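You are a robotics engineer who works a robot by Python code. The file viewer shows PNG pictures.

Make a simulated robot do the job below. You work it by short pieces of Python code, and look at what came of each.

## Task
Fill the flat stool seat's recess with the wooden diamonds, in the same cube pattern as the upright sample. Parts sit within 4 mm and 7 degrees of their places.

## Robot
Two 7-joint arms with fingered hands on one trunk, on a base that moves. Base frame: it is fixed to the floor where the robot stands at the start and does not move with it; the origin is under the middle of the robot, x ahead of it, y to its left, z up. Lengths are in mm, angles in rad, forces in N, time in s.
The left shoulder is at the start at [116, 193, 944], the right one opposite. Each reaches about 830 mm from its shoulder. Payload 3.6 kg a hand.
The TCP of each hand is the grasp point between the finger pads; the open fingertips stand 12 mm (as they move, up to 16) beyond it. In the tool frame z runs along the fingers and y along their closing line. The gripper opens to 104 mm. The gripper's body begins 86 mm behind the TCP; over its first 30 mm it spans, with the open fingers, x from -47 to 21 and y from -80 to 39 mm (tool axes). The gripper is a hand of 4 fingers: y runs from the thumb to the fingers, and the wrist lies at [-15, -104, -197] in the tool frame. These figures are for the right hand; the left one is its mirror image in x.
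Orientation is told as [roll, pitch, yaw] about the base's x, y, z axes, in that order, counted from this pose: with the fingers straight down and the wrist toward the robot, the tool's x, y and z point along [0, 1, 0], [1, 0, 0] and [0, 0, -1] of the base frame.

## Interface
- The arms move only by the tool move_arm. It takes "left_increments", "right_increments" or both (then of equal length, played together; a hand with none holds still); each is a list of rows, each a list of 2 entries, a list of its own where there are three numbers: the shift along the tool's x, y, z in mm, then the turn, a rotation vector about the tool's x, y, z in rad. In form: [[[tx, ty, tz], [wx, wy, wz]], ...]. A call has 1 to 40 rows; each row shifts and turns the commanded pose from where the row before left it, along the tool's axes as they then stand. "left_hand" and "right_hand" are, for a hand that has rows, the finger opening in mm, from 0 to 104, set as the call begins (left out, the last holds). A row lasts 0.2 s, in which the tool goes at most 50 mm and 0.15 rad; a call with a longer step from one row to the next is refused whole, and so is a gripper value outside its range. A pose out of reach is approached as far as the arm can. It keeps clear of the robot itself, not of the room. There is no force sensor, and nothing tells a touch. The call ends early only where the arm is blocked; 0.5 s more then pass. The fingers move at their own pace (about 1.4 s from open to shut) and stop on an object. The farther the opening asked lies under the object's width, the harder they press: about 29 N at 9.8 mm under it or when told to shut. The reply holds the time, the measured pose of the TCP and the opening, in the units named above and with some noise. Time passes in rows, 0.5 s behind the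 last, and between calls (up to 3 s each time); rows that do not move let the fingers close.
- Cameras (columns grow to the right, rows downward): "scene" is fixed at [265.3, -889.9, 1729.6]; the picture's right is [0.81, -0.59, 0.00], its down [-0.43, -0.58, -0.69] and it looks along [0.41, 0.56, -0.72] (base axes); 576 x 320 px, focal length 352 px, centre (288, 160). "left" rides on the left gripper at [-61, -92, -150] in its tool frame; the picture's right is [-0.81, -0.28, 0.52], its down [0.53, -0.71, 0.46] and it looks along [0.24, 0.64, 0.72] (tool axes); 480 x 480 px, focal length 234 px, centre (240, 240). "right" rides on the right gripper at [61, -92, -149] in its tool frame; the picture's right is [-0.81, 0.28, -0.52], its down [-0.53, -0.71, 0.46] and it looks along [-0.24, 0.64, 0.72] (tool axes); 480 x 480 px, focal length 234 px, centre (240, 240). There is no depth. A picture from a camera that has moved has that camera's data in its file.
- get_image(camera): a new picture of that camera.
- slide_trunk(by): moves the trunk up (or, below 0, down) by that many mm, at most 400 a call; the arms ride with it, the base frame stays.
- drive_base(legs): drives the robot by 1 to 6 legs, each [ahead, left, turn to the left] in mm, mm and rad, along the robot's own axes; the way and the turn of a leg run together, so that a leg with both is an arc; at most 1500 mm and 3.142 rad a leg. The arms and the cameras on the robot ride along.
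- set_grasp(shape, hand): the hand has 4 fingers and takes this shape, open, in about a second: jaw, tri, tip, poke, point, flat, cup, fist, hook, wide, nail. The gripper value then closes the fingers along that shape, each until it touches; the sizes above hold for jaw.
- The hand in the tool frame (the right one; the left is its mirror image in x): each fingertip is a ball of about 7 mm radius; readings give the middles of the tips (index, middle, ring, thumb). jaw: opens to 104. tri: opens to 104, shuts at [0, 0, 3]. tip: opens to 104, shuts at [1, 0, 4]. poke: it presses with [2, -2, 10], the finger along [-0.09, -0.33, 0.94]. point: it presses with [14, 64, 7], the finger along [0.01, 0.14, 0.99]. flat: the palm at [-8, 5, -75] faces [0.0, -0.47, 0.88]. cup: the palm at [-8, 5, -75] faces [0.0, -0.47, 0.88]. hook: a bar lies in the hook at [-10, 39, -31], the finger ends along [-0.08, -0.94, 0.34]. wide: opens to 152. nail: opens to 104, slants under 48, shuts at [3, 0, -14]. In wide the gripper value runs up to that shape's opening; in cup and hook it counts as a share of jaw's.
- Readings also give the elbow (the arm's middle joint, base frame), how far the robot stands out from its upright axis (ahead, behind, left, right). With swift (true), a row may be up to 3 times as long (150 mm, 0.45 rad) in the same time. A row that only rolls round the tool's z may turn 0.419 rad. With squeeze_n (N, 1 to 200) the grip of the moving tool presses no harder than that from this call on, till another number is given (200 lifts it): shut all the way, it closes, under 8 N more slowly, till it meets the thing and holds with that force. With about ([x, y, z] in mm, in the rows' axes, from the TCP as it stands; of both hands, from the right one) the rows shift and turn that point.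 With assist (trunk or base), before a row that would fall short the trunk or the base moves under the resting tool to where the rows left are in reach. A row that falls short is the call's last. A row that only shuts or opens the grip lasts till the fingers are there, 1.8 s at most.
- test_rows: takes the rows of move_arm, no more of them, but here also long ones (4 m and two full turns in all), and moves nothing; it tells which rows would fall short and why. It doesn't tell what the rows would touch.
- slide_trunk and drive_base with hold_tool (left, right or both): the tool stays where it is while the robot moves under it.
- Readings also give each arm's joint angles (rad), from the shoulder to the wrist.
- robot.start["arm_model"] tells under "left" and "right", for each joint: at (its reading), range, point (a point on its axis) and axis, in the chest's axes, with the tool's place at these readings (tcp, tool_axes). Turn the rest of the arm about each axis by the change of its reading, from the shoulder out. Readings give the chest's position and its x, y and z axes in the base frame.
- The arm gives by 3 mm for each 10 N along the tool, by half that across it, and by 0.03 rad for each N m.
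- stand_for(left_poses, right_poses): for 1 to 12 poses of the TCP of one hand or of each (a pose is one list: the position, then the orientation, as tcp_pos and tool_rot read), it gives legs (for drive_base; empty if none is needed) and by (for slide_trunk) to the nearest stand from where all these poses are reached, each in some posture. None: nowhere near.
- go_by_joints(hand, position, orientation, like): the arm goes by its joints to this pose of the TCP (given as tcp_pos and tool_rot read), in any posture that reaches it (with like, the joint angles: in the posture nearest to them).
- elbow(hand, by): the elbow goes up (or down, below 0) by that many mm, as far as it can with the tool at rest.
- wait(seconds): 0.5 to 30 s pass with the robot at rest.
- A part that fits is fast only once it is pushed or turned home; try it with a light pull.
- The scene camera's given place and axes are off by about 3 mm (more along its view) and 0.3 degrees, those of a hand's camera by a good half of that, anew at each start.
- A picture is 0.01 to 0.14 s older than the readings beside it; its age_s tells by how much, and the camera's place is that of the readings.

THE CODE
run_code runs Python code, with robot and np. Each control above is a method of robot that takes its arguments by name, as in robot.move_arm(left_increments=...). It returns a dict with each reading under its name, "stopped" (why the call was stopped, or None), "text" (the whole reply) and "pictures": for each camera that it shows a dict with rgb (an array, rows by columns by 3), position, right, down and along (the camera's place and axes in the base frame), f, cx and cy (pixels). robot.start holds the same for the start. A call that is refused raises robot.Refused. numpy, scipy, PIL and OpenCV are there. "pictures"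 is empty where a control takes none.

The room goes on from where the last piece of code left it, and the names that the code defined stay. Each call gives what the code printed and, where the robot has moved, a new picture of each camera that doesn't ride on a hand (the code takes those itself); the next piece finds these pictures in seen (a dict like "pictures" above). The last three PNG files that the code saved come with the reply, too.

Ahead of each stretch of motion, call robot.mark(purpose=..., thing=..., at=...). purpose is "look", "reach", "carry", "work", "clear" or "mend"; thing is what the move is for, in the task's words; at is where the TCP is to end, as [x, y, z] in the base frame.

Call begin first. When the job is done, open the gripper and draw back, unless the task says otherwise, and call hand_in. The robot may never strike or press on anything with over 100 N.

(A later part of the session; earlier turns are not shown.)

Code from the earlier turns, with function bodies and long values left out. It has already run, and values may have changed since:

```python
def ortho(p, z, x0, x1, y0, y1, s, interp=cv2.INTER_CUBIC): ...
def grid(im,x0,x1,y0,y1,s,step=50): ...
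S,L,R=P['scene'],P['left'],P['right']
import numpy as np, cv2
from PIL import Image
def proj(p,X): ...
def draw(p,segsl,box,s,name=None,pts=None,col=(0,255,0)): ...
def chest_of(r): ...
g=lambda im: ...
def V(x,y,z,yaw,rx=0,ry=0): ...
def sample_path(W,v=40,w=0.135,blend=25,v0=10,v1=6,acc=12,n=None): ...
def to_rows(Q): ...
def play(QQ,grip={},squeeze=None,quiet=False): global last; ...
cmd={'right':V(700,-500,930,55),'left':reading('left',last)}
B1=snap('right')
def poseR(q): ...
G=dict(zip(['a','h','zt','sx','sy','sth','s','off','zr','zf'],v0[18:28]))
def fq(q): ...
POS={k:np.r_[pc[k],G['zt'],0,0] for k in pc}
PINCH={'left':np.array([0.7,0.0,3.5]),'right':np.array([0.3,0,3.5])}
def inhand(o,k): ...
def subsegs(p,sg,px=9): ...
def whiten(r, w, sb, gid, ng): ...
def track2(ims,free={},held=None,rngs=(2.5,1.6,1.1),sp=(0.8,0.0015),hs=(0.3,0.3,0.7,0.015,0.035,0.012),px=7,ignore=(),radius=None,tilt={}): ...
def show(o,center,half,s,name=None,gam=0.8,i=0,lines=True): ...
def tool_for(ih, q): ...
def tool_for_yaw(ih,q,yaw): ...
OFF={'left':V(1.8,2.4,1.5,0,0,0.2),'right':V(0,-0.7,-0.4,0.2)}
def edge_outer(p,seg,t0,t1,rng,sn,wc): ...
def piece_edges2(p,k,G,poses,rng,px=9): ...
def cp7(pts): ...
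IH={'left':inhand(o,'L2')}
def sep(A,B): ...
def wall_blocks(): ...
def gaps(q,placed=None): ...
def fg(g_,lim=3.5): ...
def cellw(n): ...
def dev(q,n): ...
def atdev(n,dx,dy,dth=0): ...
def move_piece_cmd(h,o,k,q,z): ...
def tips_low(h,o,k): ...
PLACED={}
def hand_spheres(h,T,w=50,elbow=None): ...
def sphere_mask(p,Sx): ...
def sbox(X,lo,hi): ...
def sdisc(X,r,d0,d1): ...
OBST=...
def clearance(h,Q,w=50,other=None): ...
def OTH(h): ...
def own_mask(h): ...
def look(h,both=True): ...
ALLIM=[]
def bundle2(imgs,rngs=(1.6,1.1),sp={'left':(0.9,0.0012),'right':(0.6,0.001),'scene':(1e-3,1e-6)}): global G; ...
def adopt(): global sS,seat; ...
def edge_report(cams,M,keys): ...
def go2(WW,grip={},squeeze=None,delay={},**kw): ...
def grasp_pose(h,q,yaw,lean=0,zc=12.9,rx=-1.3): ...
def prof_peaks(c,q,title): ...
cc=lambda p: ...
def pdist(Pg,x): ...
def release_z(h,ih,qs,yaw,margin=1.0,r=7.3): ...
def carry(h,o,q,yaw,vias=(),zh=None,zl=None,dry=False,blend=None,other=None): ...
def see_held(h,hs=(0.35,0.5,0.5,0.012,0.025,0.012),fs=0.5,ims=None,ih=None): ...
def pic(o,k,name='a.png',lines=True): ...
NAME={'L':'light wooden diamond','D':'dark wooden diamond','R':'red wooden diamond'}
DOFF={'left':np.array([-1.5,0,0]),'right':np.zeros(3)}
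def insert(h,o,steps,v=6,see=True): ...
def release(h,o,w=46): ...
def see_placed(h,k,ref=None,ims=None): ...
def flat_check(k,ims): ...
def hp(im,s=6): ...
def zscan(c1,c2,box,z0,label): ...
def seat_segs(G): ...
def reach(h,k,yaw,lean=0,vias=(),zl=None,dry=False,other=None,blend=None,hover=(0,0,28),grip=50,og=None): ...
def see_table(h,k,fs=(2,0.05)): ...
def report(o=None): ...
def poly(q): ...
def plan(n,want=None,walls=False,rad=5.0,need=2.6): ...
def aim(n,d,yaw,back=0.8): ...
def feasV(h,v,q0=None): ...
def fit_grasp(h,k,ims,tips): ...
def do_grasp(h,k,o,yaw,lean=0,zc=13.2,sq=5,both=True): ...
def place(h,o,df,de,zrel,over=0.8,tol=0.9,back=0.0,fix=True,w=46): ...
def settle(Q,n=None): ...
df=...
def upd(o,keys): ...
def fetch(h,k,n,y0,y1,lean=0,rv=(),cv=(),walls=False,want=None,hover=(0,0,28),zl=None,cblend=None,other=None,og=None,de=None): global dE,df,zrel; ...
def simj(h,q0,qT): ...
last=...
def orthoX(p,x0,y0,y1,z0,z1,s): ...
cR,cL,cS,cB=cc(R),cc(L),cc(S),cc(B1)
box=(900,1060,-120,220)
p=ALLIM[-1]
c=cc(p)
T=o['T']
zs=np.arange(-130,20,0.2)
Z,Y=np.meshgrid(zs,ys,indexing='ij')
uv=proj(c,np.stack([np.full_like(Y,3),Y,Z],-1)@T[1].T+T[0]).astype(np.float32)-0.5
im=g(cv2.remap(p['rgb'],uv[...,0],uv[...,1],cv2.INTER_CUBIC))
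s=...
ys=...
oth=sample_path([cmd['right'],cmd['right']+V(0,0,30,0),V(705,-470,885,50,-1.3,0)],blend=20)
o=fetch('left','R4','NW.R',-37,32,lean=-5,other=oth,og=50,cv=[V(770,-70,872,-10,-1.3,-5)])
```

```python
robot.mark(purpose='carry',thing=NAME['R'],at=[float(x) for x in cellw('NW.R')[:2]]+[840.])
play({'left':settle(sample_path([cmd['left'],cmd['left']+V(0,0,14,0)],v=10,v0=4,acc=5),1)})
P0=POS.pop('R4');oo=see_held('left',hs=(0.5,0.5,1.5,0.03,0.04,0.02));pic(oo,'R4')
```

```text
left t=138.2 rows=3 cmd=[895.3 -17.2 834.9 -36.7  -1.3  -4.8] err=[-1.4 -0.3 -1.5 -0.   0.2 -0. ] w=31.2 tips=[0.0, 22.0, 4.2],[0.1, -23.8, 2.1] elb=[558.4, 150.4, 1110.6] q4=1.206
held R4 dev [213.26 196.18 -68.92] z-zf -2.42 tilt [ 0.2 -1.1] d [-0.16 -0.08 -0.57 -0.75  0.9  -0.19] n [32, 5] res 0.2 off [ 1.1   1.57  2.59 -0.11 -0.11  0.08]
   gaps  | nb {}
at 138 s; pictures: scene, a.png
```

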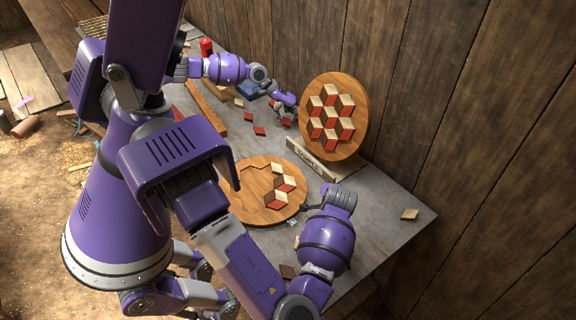

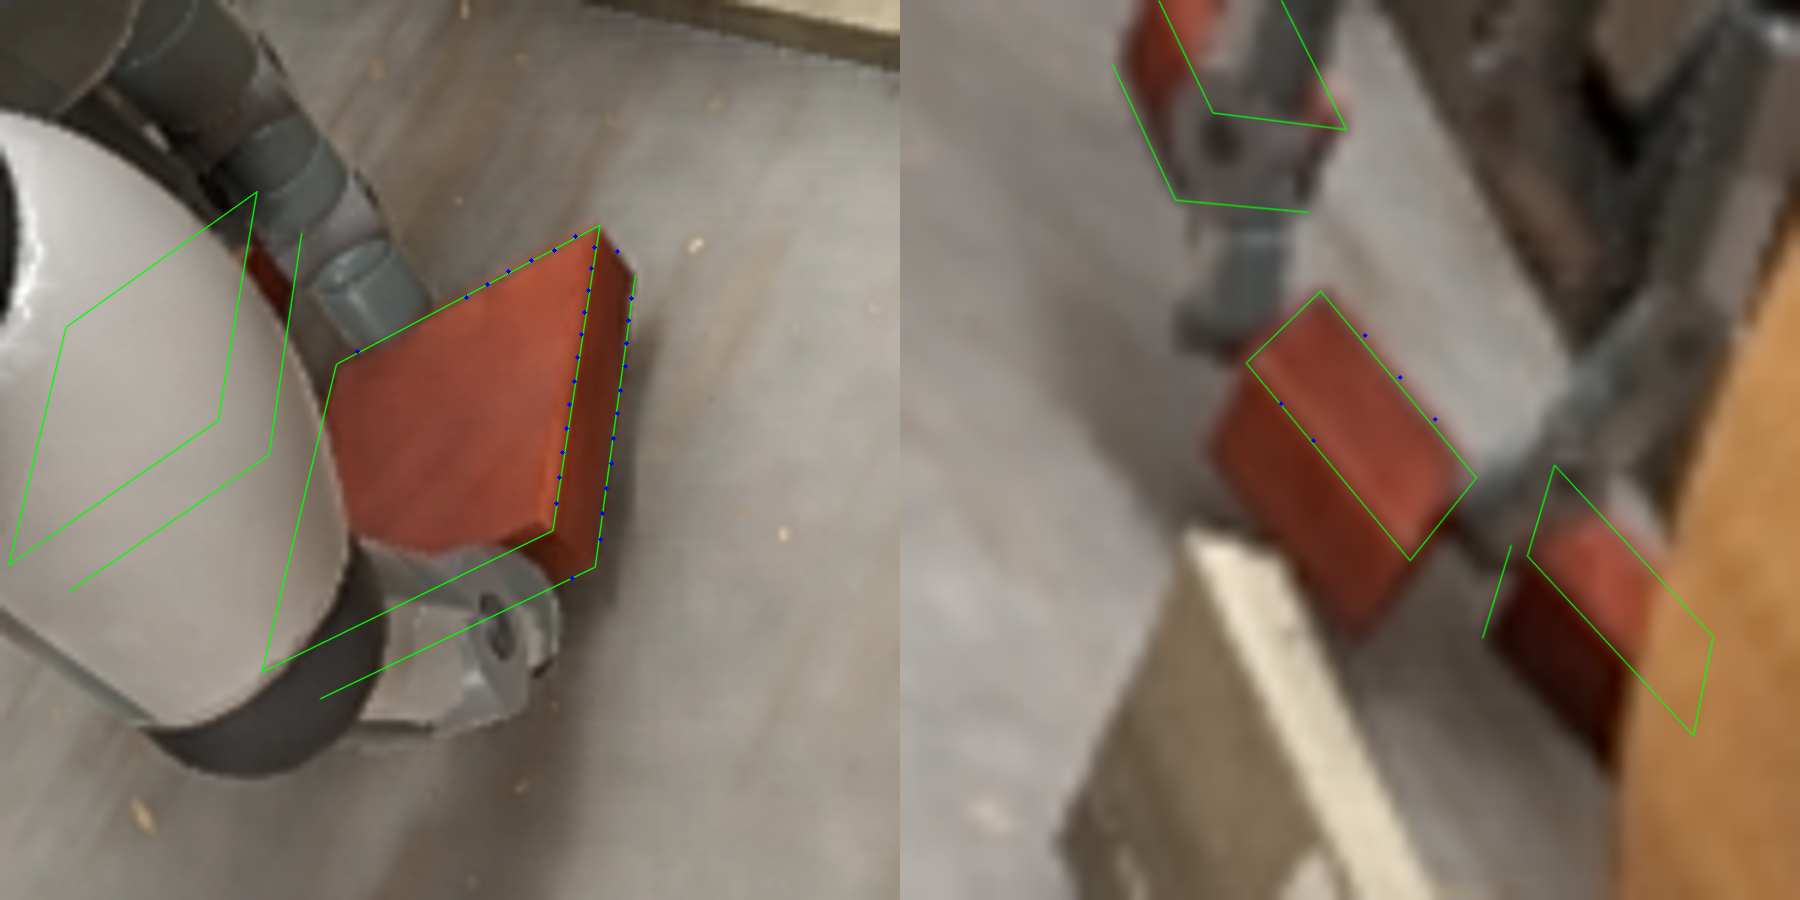

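```python
IH['left']=inhand(oo,'R4');n='NW.R';dE=np.array([-4.6,3.4]);print(fg(gaps(atdev(n,*dE))))
o2=carry('left',oo,atdev(n,*dE),32,vias=[V(770,-70,872,-10,-1.3,-5)],blend=[18,60,18])
if o2:
    o=o2;zrel=release_z('left',inhand(o,'R4'),[atdev(n,*dE),atdev(n,*df)],32);print('zrel',round(zrel-G['zf'],2));pic(o,'R4')
```

```text
NE.D:2.59 NW.L:2.55
clear {'disc': 28, 'board': 20, 'stand': 53}
left t=141.2 rows=14 cmd=[ 682.9 -214.5  858.8   32.2   -0.6   -5.6] err=[-1.5 -0.8 -1.   0.2  0.1 -0.1] w=31.2 tips=[0.0, 22.0, 4.2],[0.1, -23.8, 2.1] elb=[540.1, 40.0, 1000.4] q4=2.157
held R4 dev [-5.23  5.27 -0.02] z-zf 21.76 tilt [-0.3 -0.3] d [ 0.16 -0.04  0.76  0.09 -0.31  0.09] n [32, 26] res 0.4 off [ 1.79 -0.29  1.6  -0.19  0.05  0.12]
   gaps NW.L:2.06 | nb {'NE.L': [0.8, -0.3, -0.2], 'NE.D': [-0.6, 1.6, -1.1], 'NW.L': [-0.3, -0.9, 0.2]}
zrel 10.94
at 141 s; pictures: scene, a.png
```

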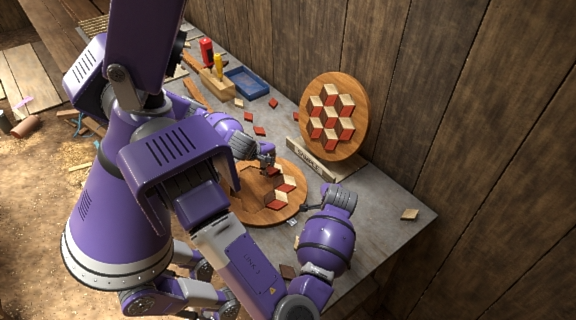

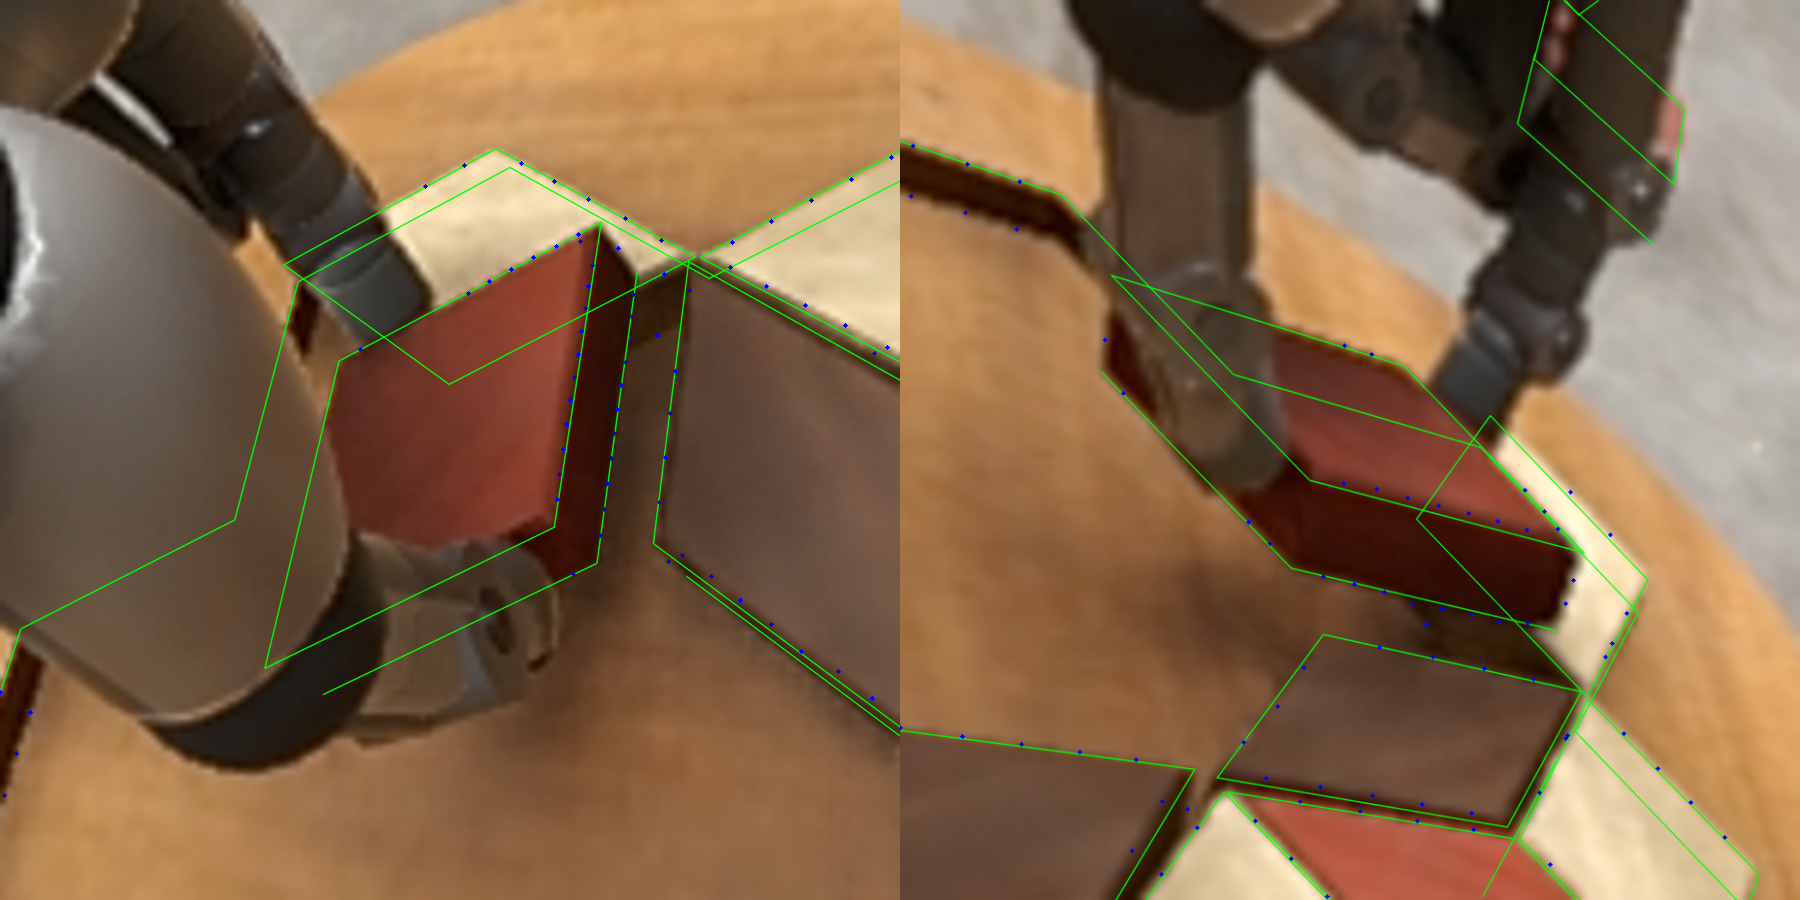

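```python
z=zrel+0.3
o=insert('left',o,[(atdev(n,-4.6,3.4),z+0.5),(atdev(n,-1.5,-1.4),z),(atdev(n,1.1,-1.5),z)])
d=dev(o['ps']['R4'],n)
if np.hypot(*(d[:2]-[0.7,-0.9]))<1.0 and abs(d[2])<1.8 and o['ps']['R4'][3]<z+1.5: o=release('left',o,39)
pic(o,'R4')
```

```text
left t=143.3 rows=10 cmd=[ 689.5 -221.1  848.3   32.3   -0.6   -5.6] err=[-2.2 -0.6  0.2  0.  -0.  -0.1] w=30.4 tips=[0.0, 22.0, 4.2],[0.1, -23.8, 2.1] elb=[541.8, 35.3, 998.7] q4=2.101
held R4 dev [ 0.02 -2.03  0.51] z-zf 12.35 tilt [4.3 2.2] d [ 0.24 -0.43  0.41 -0.38  4.79 -0.44] n [21, 17] res 0.69 off [ 1.87  1.22  0.84 -0.08 -0.01  0.07]
   gaps NE.L:1.32 NE.D:-2.92 NW.L:1.64 w14:1.26 w15:1.26 | nb {'NE.L': [0.8, -0.3, -0.2], 'NE.R': [0.5, -0.3, 0.0], 'NE.D': [-0.6, 1.6, -1.1], 'NW.L': [0.1, -0.6, 0.9]}
at 143 s; pictures: scene, a.png
```

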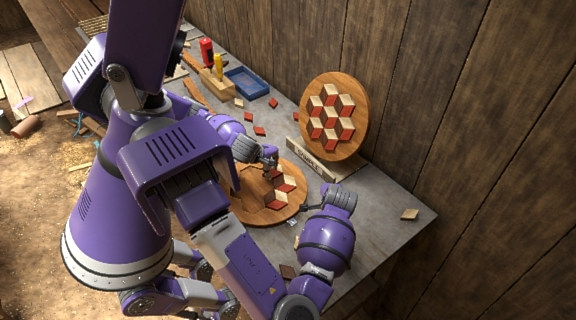

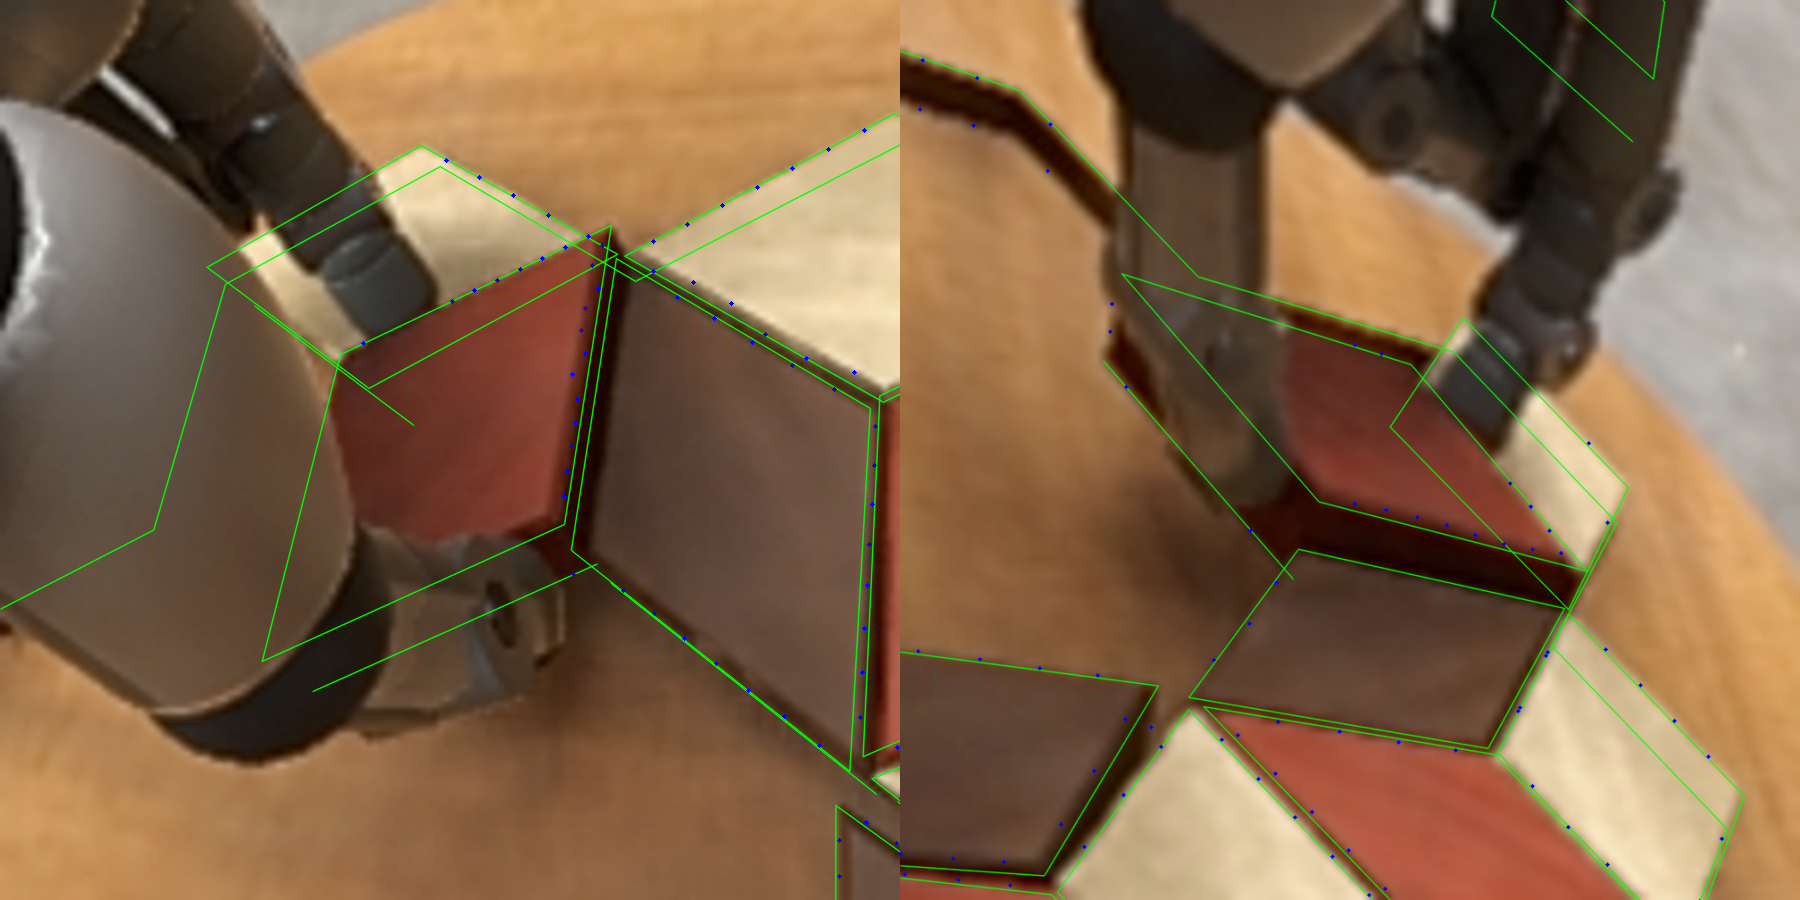

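```python
print({PLACED[k]:dev(o['ps'][k],PLACED[k]).round(1).tolist() for k in PLACED})
a=[draw(p,[],(195,235,305,345),8) for p in (ALLIM[-4],ALLIM[-2])];Image.fromarray(g(np.hstack(a))).save('b.png')
POS['D1'][:3]=atdev('NE.D',0.2,-0.3,-0.3)
oo=see_held('left',ims=o['ims'],hs=(0.3,0.4,0.5,0.012,0.02,0.012),fs=0.7,ih=IH['left']);pic(oo,'R4');print(dev(oo['ps']['D1'],'NE.D'))
```

```text
{'NE.L': [0.6, -0.2, 0.4], 'NE.R': [2.1, 0.5, -0.0], 'NE.D': [0.5, 0.9, -0.4], 'E.L': [0.7, -0.1, 0.0], 'E.R': [0.4, -0.1, -0.6], 'E.D': [-0.8, 1.4, 3.3], 'NW.L': [0.1, -0.6, 0.9]}
held R4 dev [ 0.17 -2.16  0.59] z-zf 12.39 tilt [3.9 1.9] d [ 0.14 -0.45  0.43 -0.53  4.34 -0.5 ] n [21, 17] res 0.74 off [ 1.84  1.18  0.78 -0.09 -0.02  0.1 ]
   gaps NE.L:1.12 NE.D:-1.08 NW.L:1.63 w14:1.15 w15:1.16 | nb {'NE.L': [0.8, -0.3, -0.2], 'NE.R': [0.5, -0.3, 0.0], 'NE.D': [0.2, -0.3, -0.3], 'NW.L': [0.1, -0.5, 1.3]}
[ 0.22821548  0.04398888 -0.31294141]
at 143 s; pictures: b.png, a.png
```

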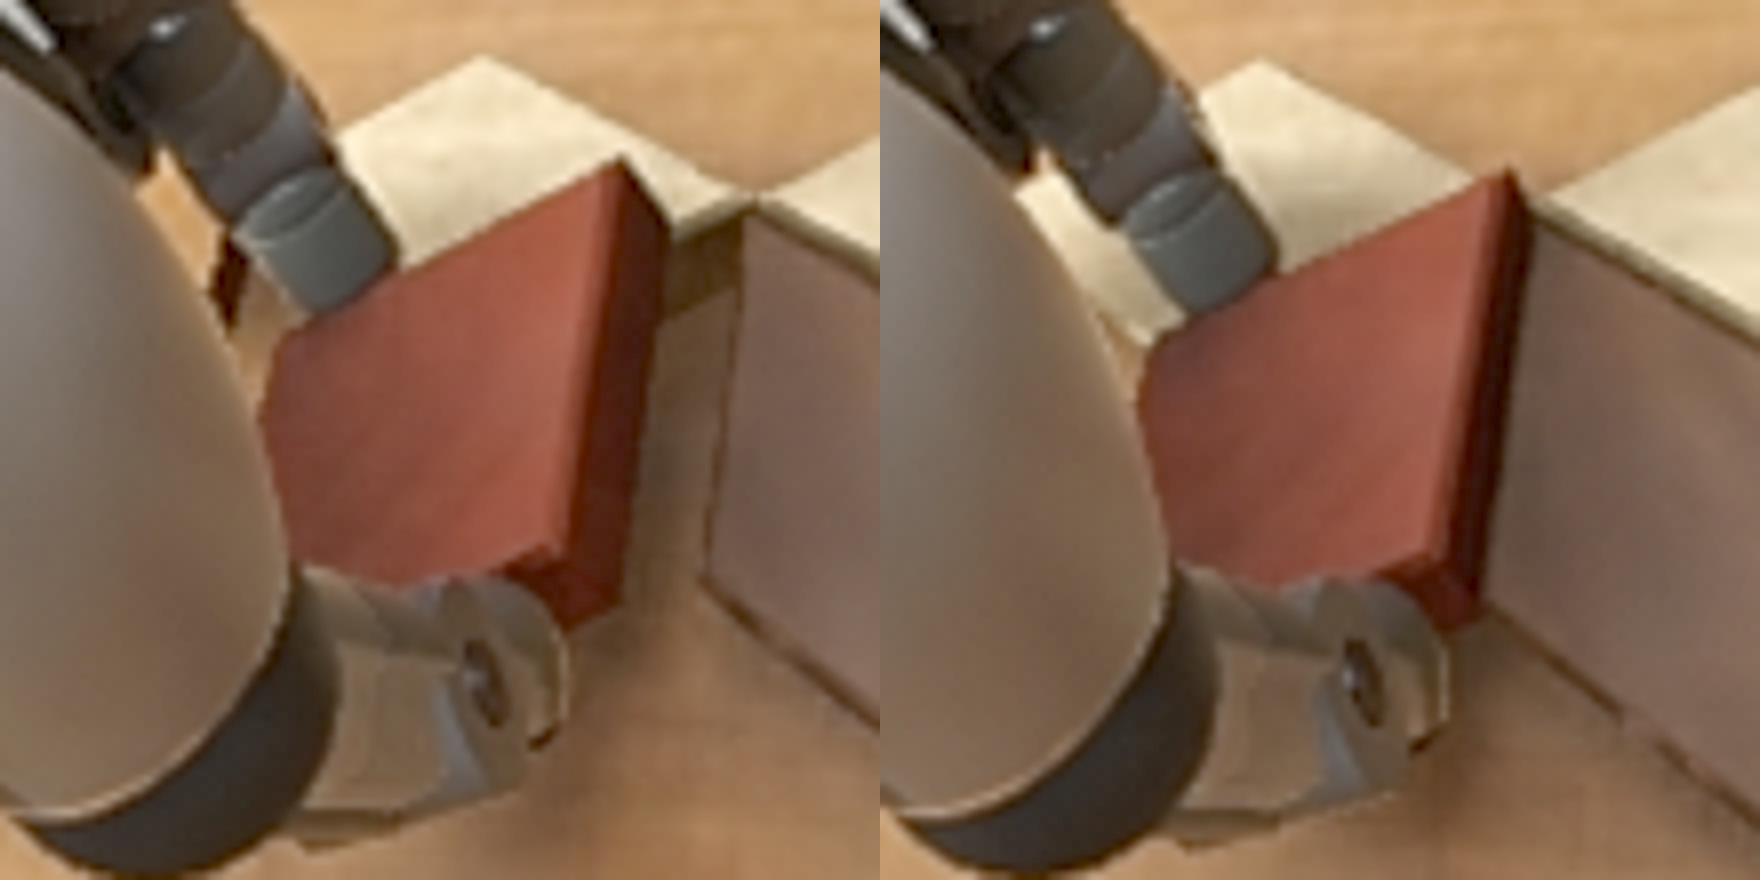

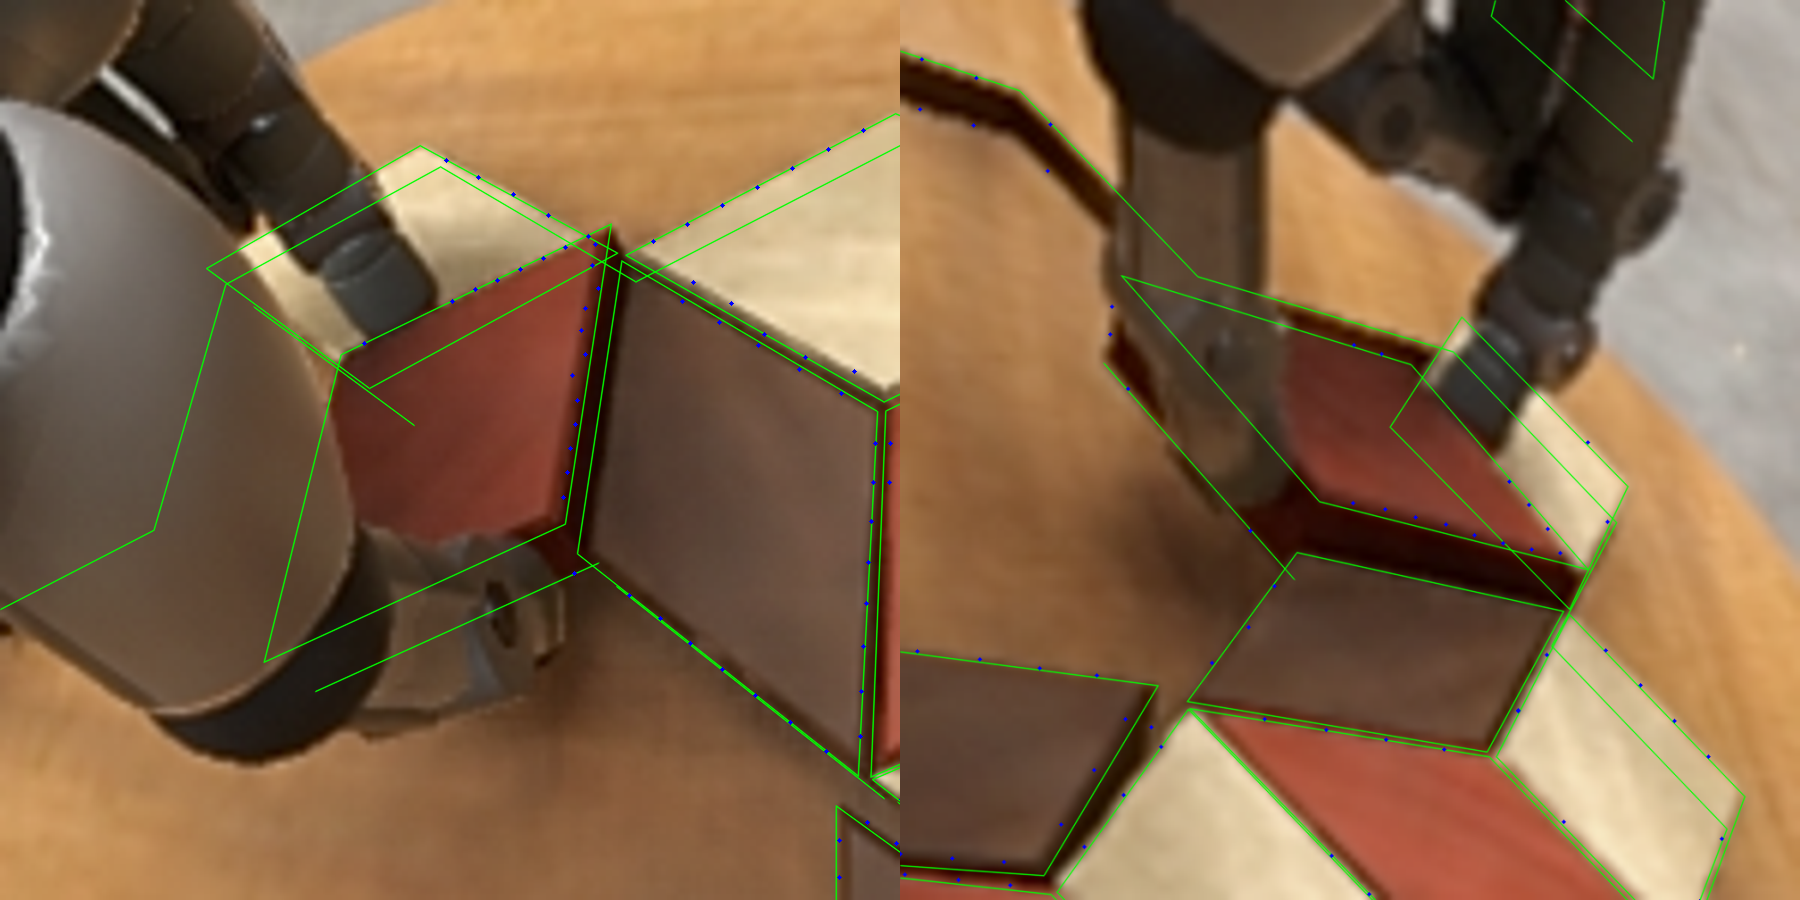

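```python
import inspect
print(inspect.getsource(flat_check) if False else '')
ims=look('left')
Image.fromarray(np.hstack([ims[0]['rgb'],ims[1]['rgb']])).resize((1920,960),Image.LANCZOS).save('c.png')
print(fq(oo['ps']['R4']),dev(oo['ps']['R4'],'NW.R'),oo['tool'],cmd['left'])
pic(oo,'R4','a.png')
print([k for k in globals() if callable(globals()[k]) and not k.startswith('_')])
```

```text
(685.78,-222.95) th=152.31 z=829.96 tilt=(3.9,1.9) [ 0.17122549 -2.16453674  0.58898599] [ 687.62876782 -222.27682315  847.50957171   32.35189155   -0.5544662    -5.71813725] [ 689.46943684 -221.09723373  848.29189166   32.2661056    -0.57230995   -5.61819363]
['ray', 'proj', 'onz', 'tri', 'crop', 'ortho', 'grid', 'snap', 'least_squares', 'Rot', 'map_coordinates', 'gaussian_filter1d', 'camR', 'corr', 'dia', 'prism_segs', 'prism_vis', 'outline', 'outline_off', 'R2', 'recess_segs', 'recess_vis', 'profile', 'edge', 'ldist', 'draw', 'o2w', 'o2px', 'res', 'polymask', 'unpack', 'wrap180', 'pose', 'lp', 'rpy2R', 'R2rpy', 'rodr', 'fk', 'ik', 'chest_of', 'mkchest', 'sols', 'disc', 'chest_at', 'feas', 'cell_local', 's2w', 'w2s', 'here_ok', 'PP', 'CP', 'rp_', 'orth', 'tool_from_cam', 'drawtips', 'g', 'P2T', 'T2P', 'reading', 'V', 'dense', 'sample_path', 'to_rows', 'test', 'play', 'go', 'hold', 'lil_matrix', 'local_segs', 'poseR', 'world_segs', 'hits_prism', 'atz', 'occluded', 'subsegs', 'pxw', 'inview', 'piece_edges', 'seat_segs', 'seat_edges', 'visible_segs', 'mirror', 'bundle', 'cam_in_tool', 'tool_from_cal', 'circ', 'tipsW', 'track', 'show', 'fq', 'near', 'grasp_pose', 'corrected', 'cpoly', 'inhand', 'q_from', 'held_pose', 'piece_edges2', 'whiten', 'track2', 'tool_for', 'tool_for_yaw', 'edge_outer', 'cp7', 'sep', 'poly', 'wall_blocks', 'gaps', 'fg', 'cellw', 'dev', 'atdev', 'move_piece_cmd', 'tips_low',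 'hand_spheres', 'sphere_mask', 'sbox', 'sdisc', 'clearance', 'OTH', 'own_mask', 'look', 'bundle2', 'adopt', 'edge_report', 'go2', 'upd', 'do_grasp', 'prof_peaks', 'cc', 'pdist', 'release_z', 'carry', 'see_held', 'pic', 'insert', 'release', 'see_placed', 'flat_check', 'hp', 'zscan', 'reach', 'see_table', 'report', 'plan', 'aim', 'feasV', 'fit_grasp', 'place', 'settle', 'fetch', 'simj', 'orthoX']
at 143 s; pictures: c.png, a.png
```

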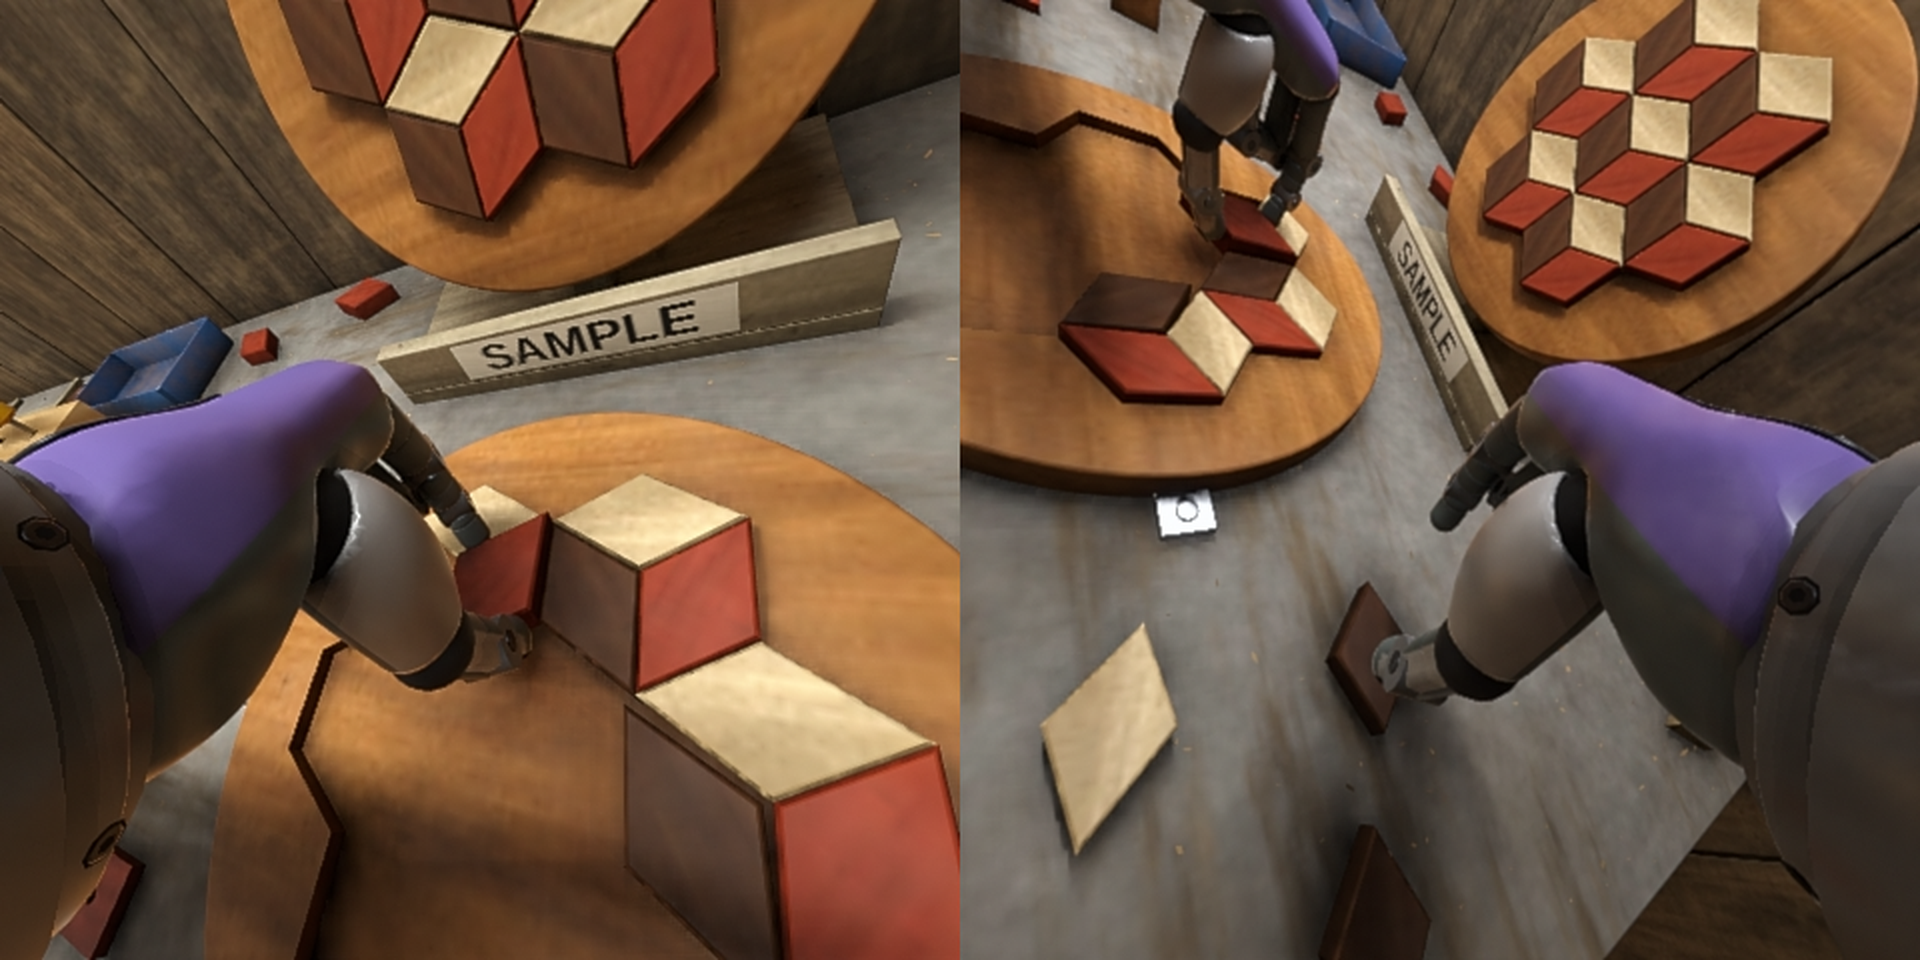

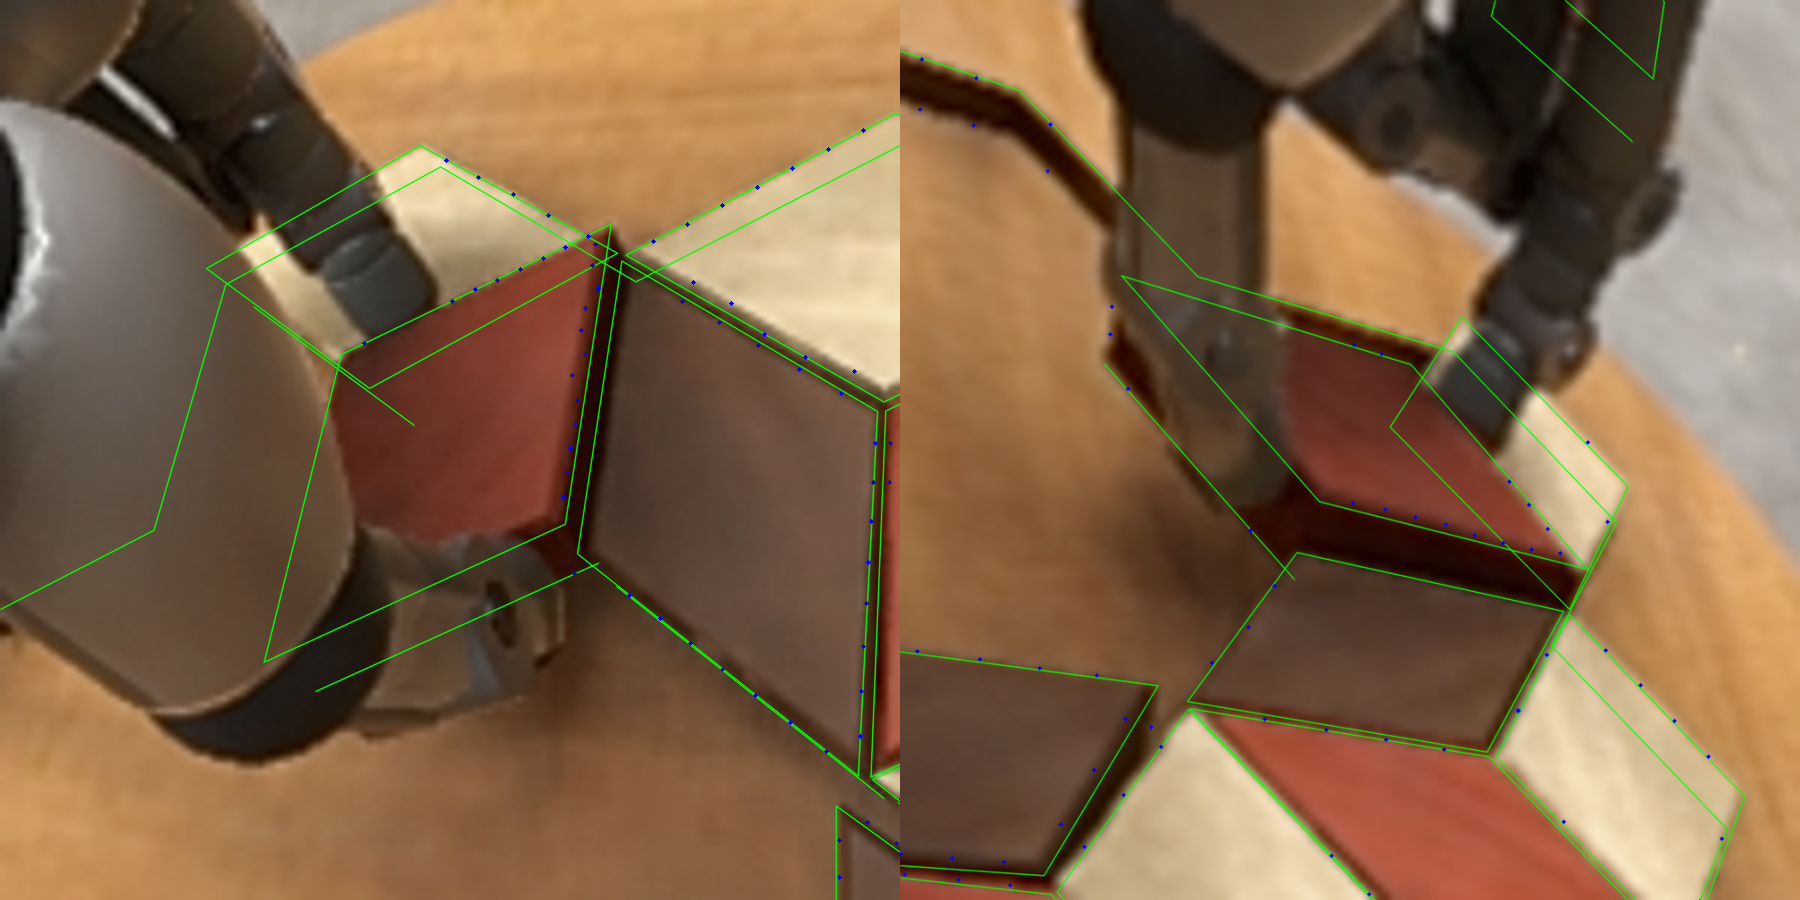

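```python
o=release('left',oo,39)
print(flat_check('R4',o['ims']))
pic(o,'R4','a.png')
```

```text
55,
        1.06954596,  1.0681868 , -0.59429356, -0.54581832, -0.61218098, -0.63457225, -0.52846068, -0.61506839, -0.55750445, -0.25627329, -0.43618663, -0.53092908, -0.44470526, -0.34518637,
       -0.32393272, -0.24746372, -1.39766876, -1.28033267, -1.24713105, -1.2605181 , -1.29251126, -1.32424497,  0.0108416 ,  0.31768305,  0.14569648, -0.09931248, -0.15665888,  0.25891356,
       -0.06391249,  0.25341409, -0.03805202,  0.26695428, -0.00934208, -0.10130869,  0.00000351,  0.22891629, -0.25449731, -0.3108019 , -0.20553462, -0.29979468, -0.04304065, -0.13660649,
       -0.15732635,  0.06934775,  0.04174881, -0.0057894 , -0.14445548, -0.16765006, -0.07182594, -0.19451603, -0.30982635, -0.46044487, -0.60764576, -0.0877351 ,  0.10410416,  1.30530216,
       -0.64091843, -0.78333033, -0.62552164, -0.62229752, -0.67156915, -0.70419907, -0.68426408, -0.5293181 , -0.2105106 , -0.4258315 , -0.47846508, -0.49285924, -0.44373923, -0.27528238,
       -0.29311789, -0.31118716, -0.2984349 , -0.30837444, -0.33874604, -0.35788872, -0.34661972, -0.31384963, -0.28992394, -0.31261402, -0.42067152, -0.33400255, -0.34331885, -0.22312734,
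       -0.28834411, -0.23204643, -0.23947706, -0.34369356, -1.29758881, -1.26602143,  1.06811783,  1.05334066,  0.94394592,  0.93291398,  0.92989696,  0.89765847,  0.90762839,  1.00345024,
        0.97799858,  0.916852  ,  0.85313075,  0.85357143,  0.8603939 ,  0.84812032, -1.54244216,  0.30555725,  0.27966505,  0.15479081, -1.16200215, -1.06857694, -0.81941484, -0.7718299 ,
       -0.72937119, -0.44823076, -0.32513589,  0.11301123,  0.21087254,  0.15544914,  0.01430512,  0.1003979 , -0.3524128 , -0.22562513, -0.27777426, -0.41816844, -0.21156884, -0.18341302,
       -0.07733942, -0.09390406, -0.11576993, -0.16354803, -0.1235059 , -0.11675695, -0.31289363,  0.03602948, -0.05192424, -0.06640542, -0.05674739,  0.04936625, -0.01203179, -0.08364866,
       -0.05376693,  0.01268174, -0.07224635,  0.07648917,  0.006786  ,  0.04851068, -0.00008652, -0.02765349, -0.02097135, -0.06980027, -0.08236333, -0.10655419, -0.09153887, -0.01156899,
        0.10068589,  0.05085896,  0.13169561,  0.23527404,  0.16402783,  0.14010397, -0.05742713,  0.01035447,  0.0580331 , -0.04783796, -0.02054636,  0.0327743 , -0.09641271, -0.10868954,
       -0.0378421 ,  0.00332084, -0.15493953,  0.06386313,  0.00948024, -0.0418417 ,  0.00574261, -0.06795035,  0.04832855,  0.01983487, -0.02855219, -0.08442508, -0.35162713, -0.60708366,
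       -0.60109692, -1.02892327, -0.51239665, -0.67222253, -0.81962682,  0.22276487,  0.25578668,  0.27527068,  0.32269205, -0.41479698,  0.26865024, -0.29030436,  0.03149051,  0.06026907,
       -0.11271093, -0.11103527, -0.16564636,  0.09199516,  0.03117126,  0.13976592, -0.02144722,  0.0106092 , -0.11153921,  0.07858212,  0.16678698,  0.33188144,  0.4912942 ,  0.3184651 ,
        0.24035095,  0.36115571,  0.46085956,  0.29563227,  0.22643092,  0.21645753,  0.18829273,  0.10776636, -0.09221104, -0.23542357, -0.46202509, -0.21004414, -0.22705215, -0.18114161,
       -0.61179936, -0.29171225, -0.23844314, -0.49931084, -0.37320479, -0.90395412, -0.68965067, -0.50081912, -0.52256971, -0.47641636, -0.57658726, -0.48503544, -0.23099679, -0.52288672,
       -0.60008959, -0.55322174, -0.6688744 , -0.12365632, -0.02281548,  0.04323371,  0.01129804,  0.08682123, -0.0351112 ,  0.06090858, -0.48725634,  0.18520022, -0.12626153,  0.28577368,
        0.15163644,  0.18044726,  0.21403075, -0.08399851,  0.13111913,  0.16002454,  0.25167674,  0.13875652,  0.19391355,  0.22105878,  0.24480475,  0.19826903,  0.41788355, -1.31617916,
       -1.44808939, -1.46525118, -1.49317327, -1.45882775, -1.60871783,  0.0423847 ,  0.25414146,  0.23376489, -0.2756883 , -0.23932704, -0.10964226, -0.17001236, -0.18724376, -0.29518316,
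       -0.13128587, -0.14418344,  0.86156463,  0.12817443,  0.12853346,  0.15895615,  0.16872681,  0.15381683,  0.13606446, -0.09656113, -0.01781364, -0.01364008,  0.03661445,  0.20500171,
       -0.07041802, -0.16968892, -0.03853932, -0.14525713, -0.13160645, -0.13006681, -0.09989338, -0.14522668, -0.11015829, -0.12472975, -0.08202873, -0.00108222,  0.12762762,  0.11940478,
        0.13700188,  0.03038191,  0.0333377 , -0.09593187, -0.04314822,  0.03194814,  0.05124189, -0.6816516 , -0.11582886, -0.1569226 , -0.08681072,  0.67820769,  0.59468682,  0.62362104,
       -1.0540108 ,  0.95535831,  0.83628823,  0.08902103,  0.09895718,  0.14288572,  0.10828062,  0.04593349,  0.99252216,  0.9743539 ,  0.04916254, -0.00451685, -0.02843141,  0.03063804,
        0.02648336,  0.03211756, -0.14608208, -0.88215379, -0.46572429, -0.72138785, -0.67788857, -1.04169356, -0.42389128, -0.43113548, -0.42976755, -0.50857588, -0.50503677,  0.33602357,
        0.15062329, -0.42580214,  0.67683697,  0.53639654,  0.50730698,  0.39817076, -0.17037476,  0.37373064,  0.31624479,  0.34841357,  0.79832762, -0.69501473, -0.67715445, -0.67295869,
       -0.51935226, -0.41380688,  0.11456944,  0.18173269,  0.14379148,  0.21155217,  0.2625532 ,  0.26570531,  0.30348915, -0.34800625, -0.4351022 , -0.56180688, -0.59797249, -0.66448547,
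       -0.73322743, -1.80674873, -2.09903157,  0.06243652, -0.1563029 , -0.3295239 , -0.62043998, -1.03773181, -1.27805361, -1.51458831, -1.74120371, -0.57617613, -0.08703575, -0.38520402,
       -0.53612158, -0.53086296,  0.63583027,  0.53562588,  0.56719811,  0.50507763,  0.52883741,  0.41131951,  0.40344262,  0.27887482,  0.43060572,  0.28097822,  0.1710822 ,  0.17408861,
        0.30424966,  0.19869971,  0.26234717,  0.28946826,  0.24138902, -0.08149795,  0.22457955,  0.24243122,  0.07912706,  0.01623376,  0.0413232 , -0.07044087, -1.36876789, -1.47247643,
       -1.11002112, -1.31440129, -1.4801344 , -1.60986101, -1.53014597, -1.4292081 , -1.49619645, -0.27394824, -0.57676425, -0.56861067, -0.44843704, -0.86837525, -0.70980502, -0.47096971,
        0.0093345 , -0.15893246, -0.16176385,  0.06257389,  0.19252836,  0.06541297, -0.36861317, -0.04829849,  0.08490418, -0.01889581, -0.21036632, -0.63665536,  0.10047361,  0.22265443,
       -0.25793972, -0.25800556, -0.25413468, -0.22199513, -0.2461083 , -0.21870862, -0.26107366, -0.23172924,  0.17742575,  0.16690583,  0.04232715,  0.0376267 ,  0.1306662 ,  0.09984606,
        0.00484601, -0.14059152, -0.05340123, -0.03206845,  0.02429518, -0.05825217, -0.16929461, -0.1094497 , -0.23037171, -0.00092372, -0.08902775, -0.02189237,  0.01302531,  0.03206303,
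       -0.0190149 ,  0.12436687, -0.34762756, -0.52332475, -0.72489773, -0.74320549, -0.59408973, -0.58223159, -0.48972867,  0.04141827,  0.29176281, -0.05607559, -0.05924497,  0.50453116,
        0.22149425,  0.21410989,  0.22470358, -0.09560429, -0.02183755, -0.08319948, -0.09398391,  0.01180336, -0.04083087, -0.14382716, -0.08321386, -0.06674001, -0.07789472, -0.1309637 ,
       -0.23742367, -0.18986083,  0.05911737, -0.02130175]), 'rms': 0.24957022911844406, 'sd': {'R4': array([0.42457529, 0.70973719, 0.01369461, 0.60440506, 0.01970379, 0.02259781])}, 'sdc': array([0.24631477, 0.17883977, 0.18743263, 0.00063434, 0.00084243, 0.00077435]), 'dc': array([-0.50686235, -0.98805088,  0.76193059, -0.00209002,  0.0011607 ,  0.00017463, -0.6253185 ,  0.27704765,  0.22324688,  0.00182513, -0.00168943, -0.00090256]), 'n': {'L1': [0, 0], 'L5': [0, 6], 'L6': [0, 48], 'R1': [8, 0], 'R2': [0, 0], 'R3': [0, 0], 'R5': [14, 0], 'D3': [0, 39], 'D4': [0, 39], 'D5': [0, 0], 'L2': [37, 11], 'R6': [22, 14], 'D1': [33, 12], 'L3': [46, 17], 'R7': [18, 30], 'D2': [38, 24], 'L4': [16, 8], 'R4': [13, 12], 'seat': [39, 48]}, 'res': {'L1': nan, 'L5': 0.29332691531259525, 'L6': 0.30865437980840577, 'R1': 0.21595647937532292, 'R2': nan, 'R3': nan, 'R5': 0.24245433583805573, 'D3': 0.37573288161086293, 'D4': 0.13694539983323098, 'D5': nan, 'L2': 0.5243394454705107, 'R6': 0.561636418956976, 'D1': 0.48098243454963246, 'L3': 0.3925612275813807, 'R7': 0.6132923950017949, 'D2': 0.6191219773949492, 'L4': 0.5053040644740588, 'R4': 0.19128395513558644, 'seat': 0.09998995284316514}}
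at 145 s; pictures: scene, a.png
```

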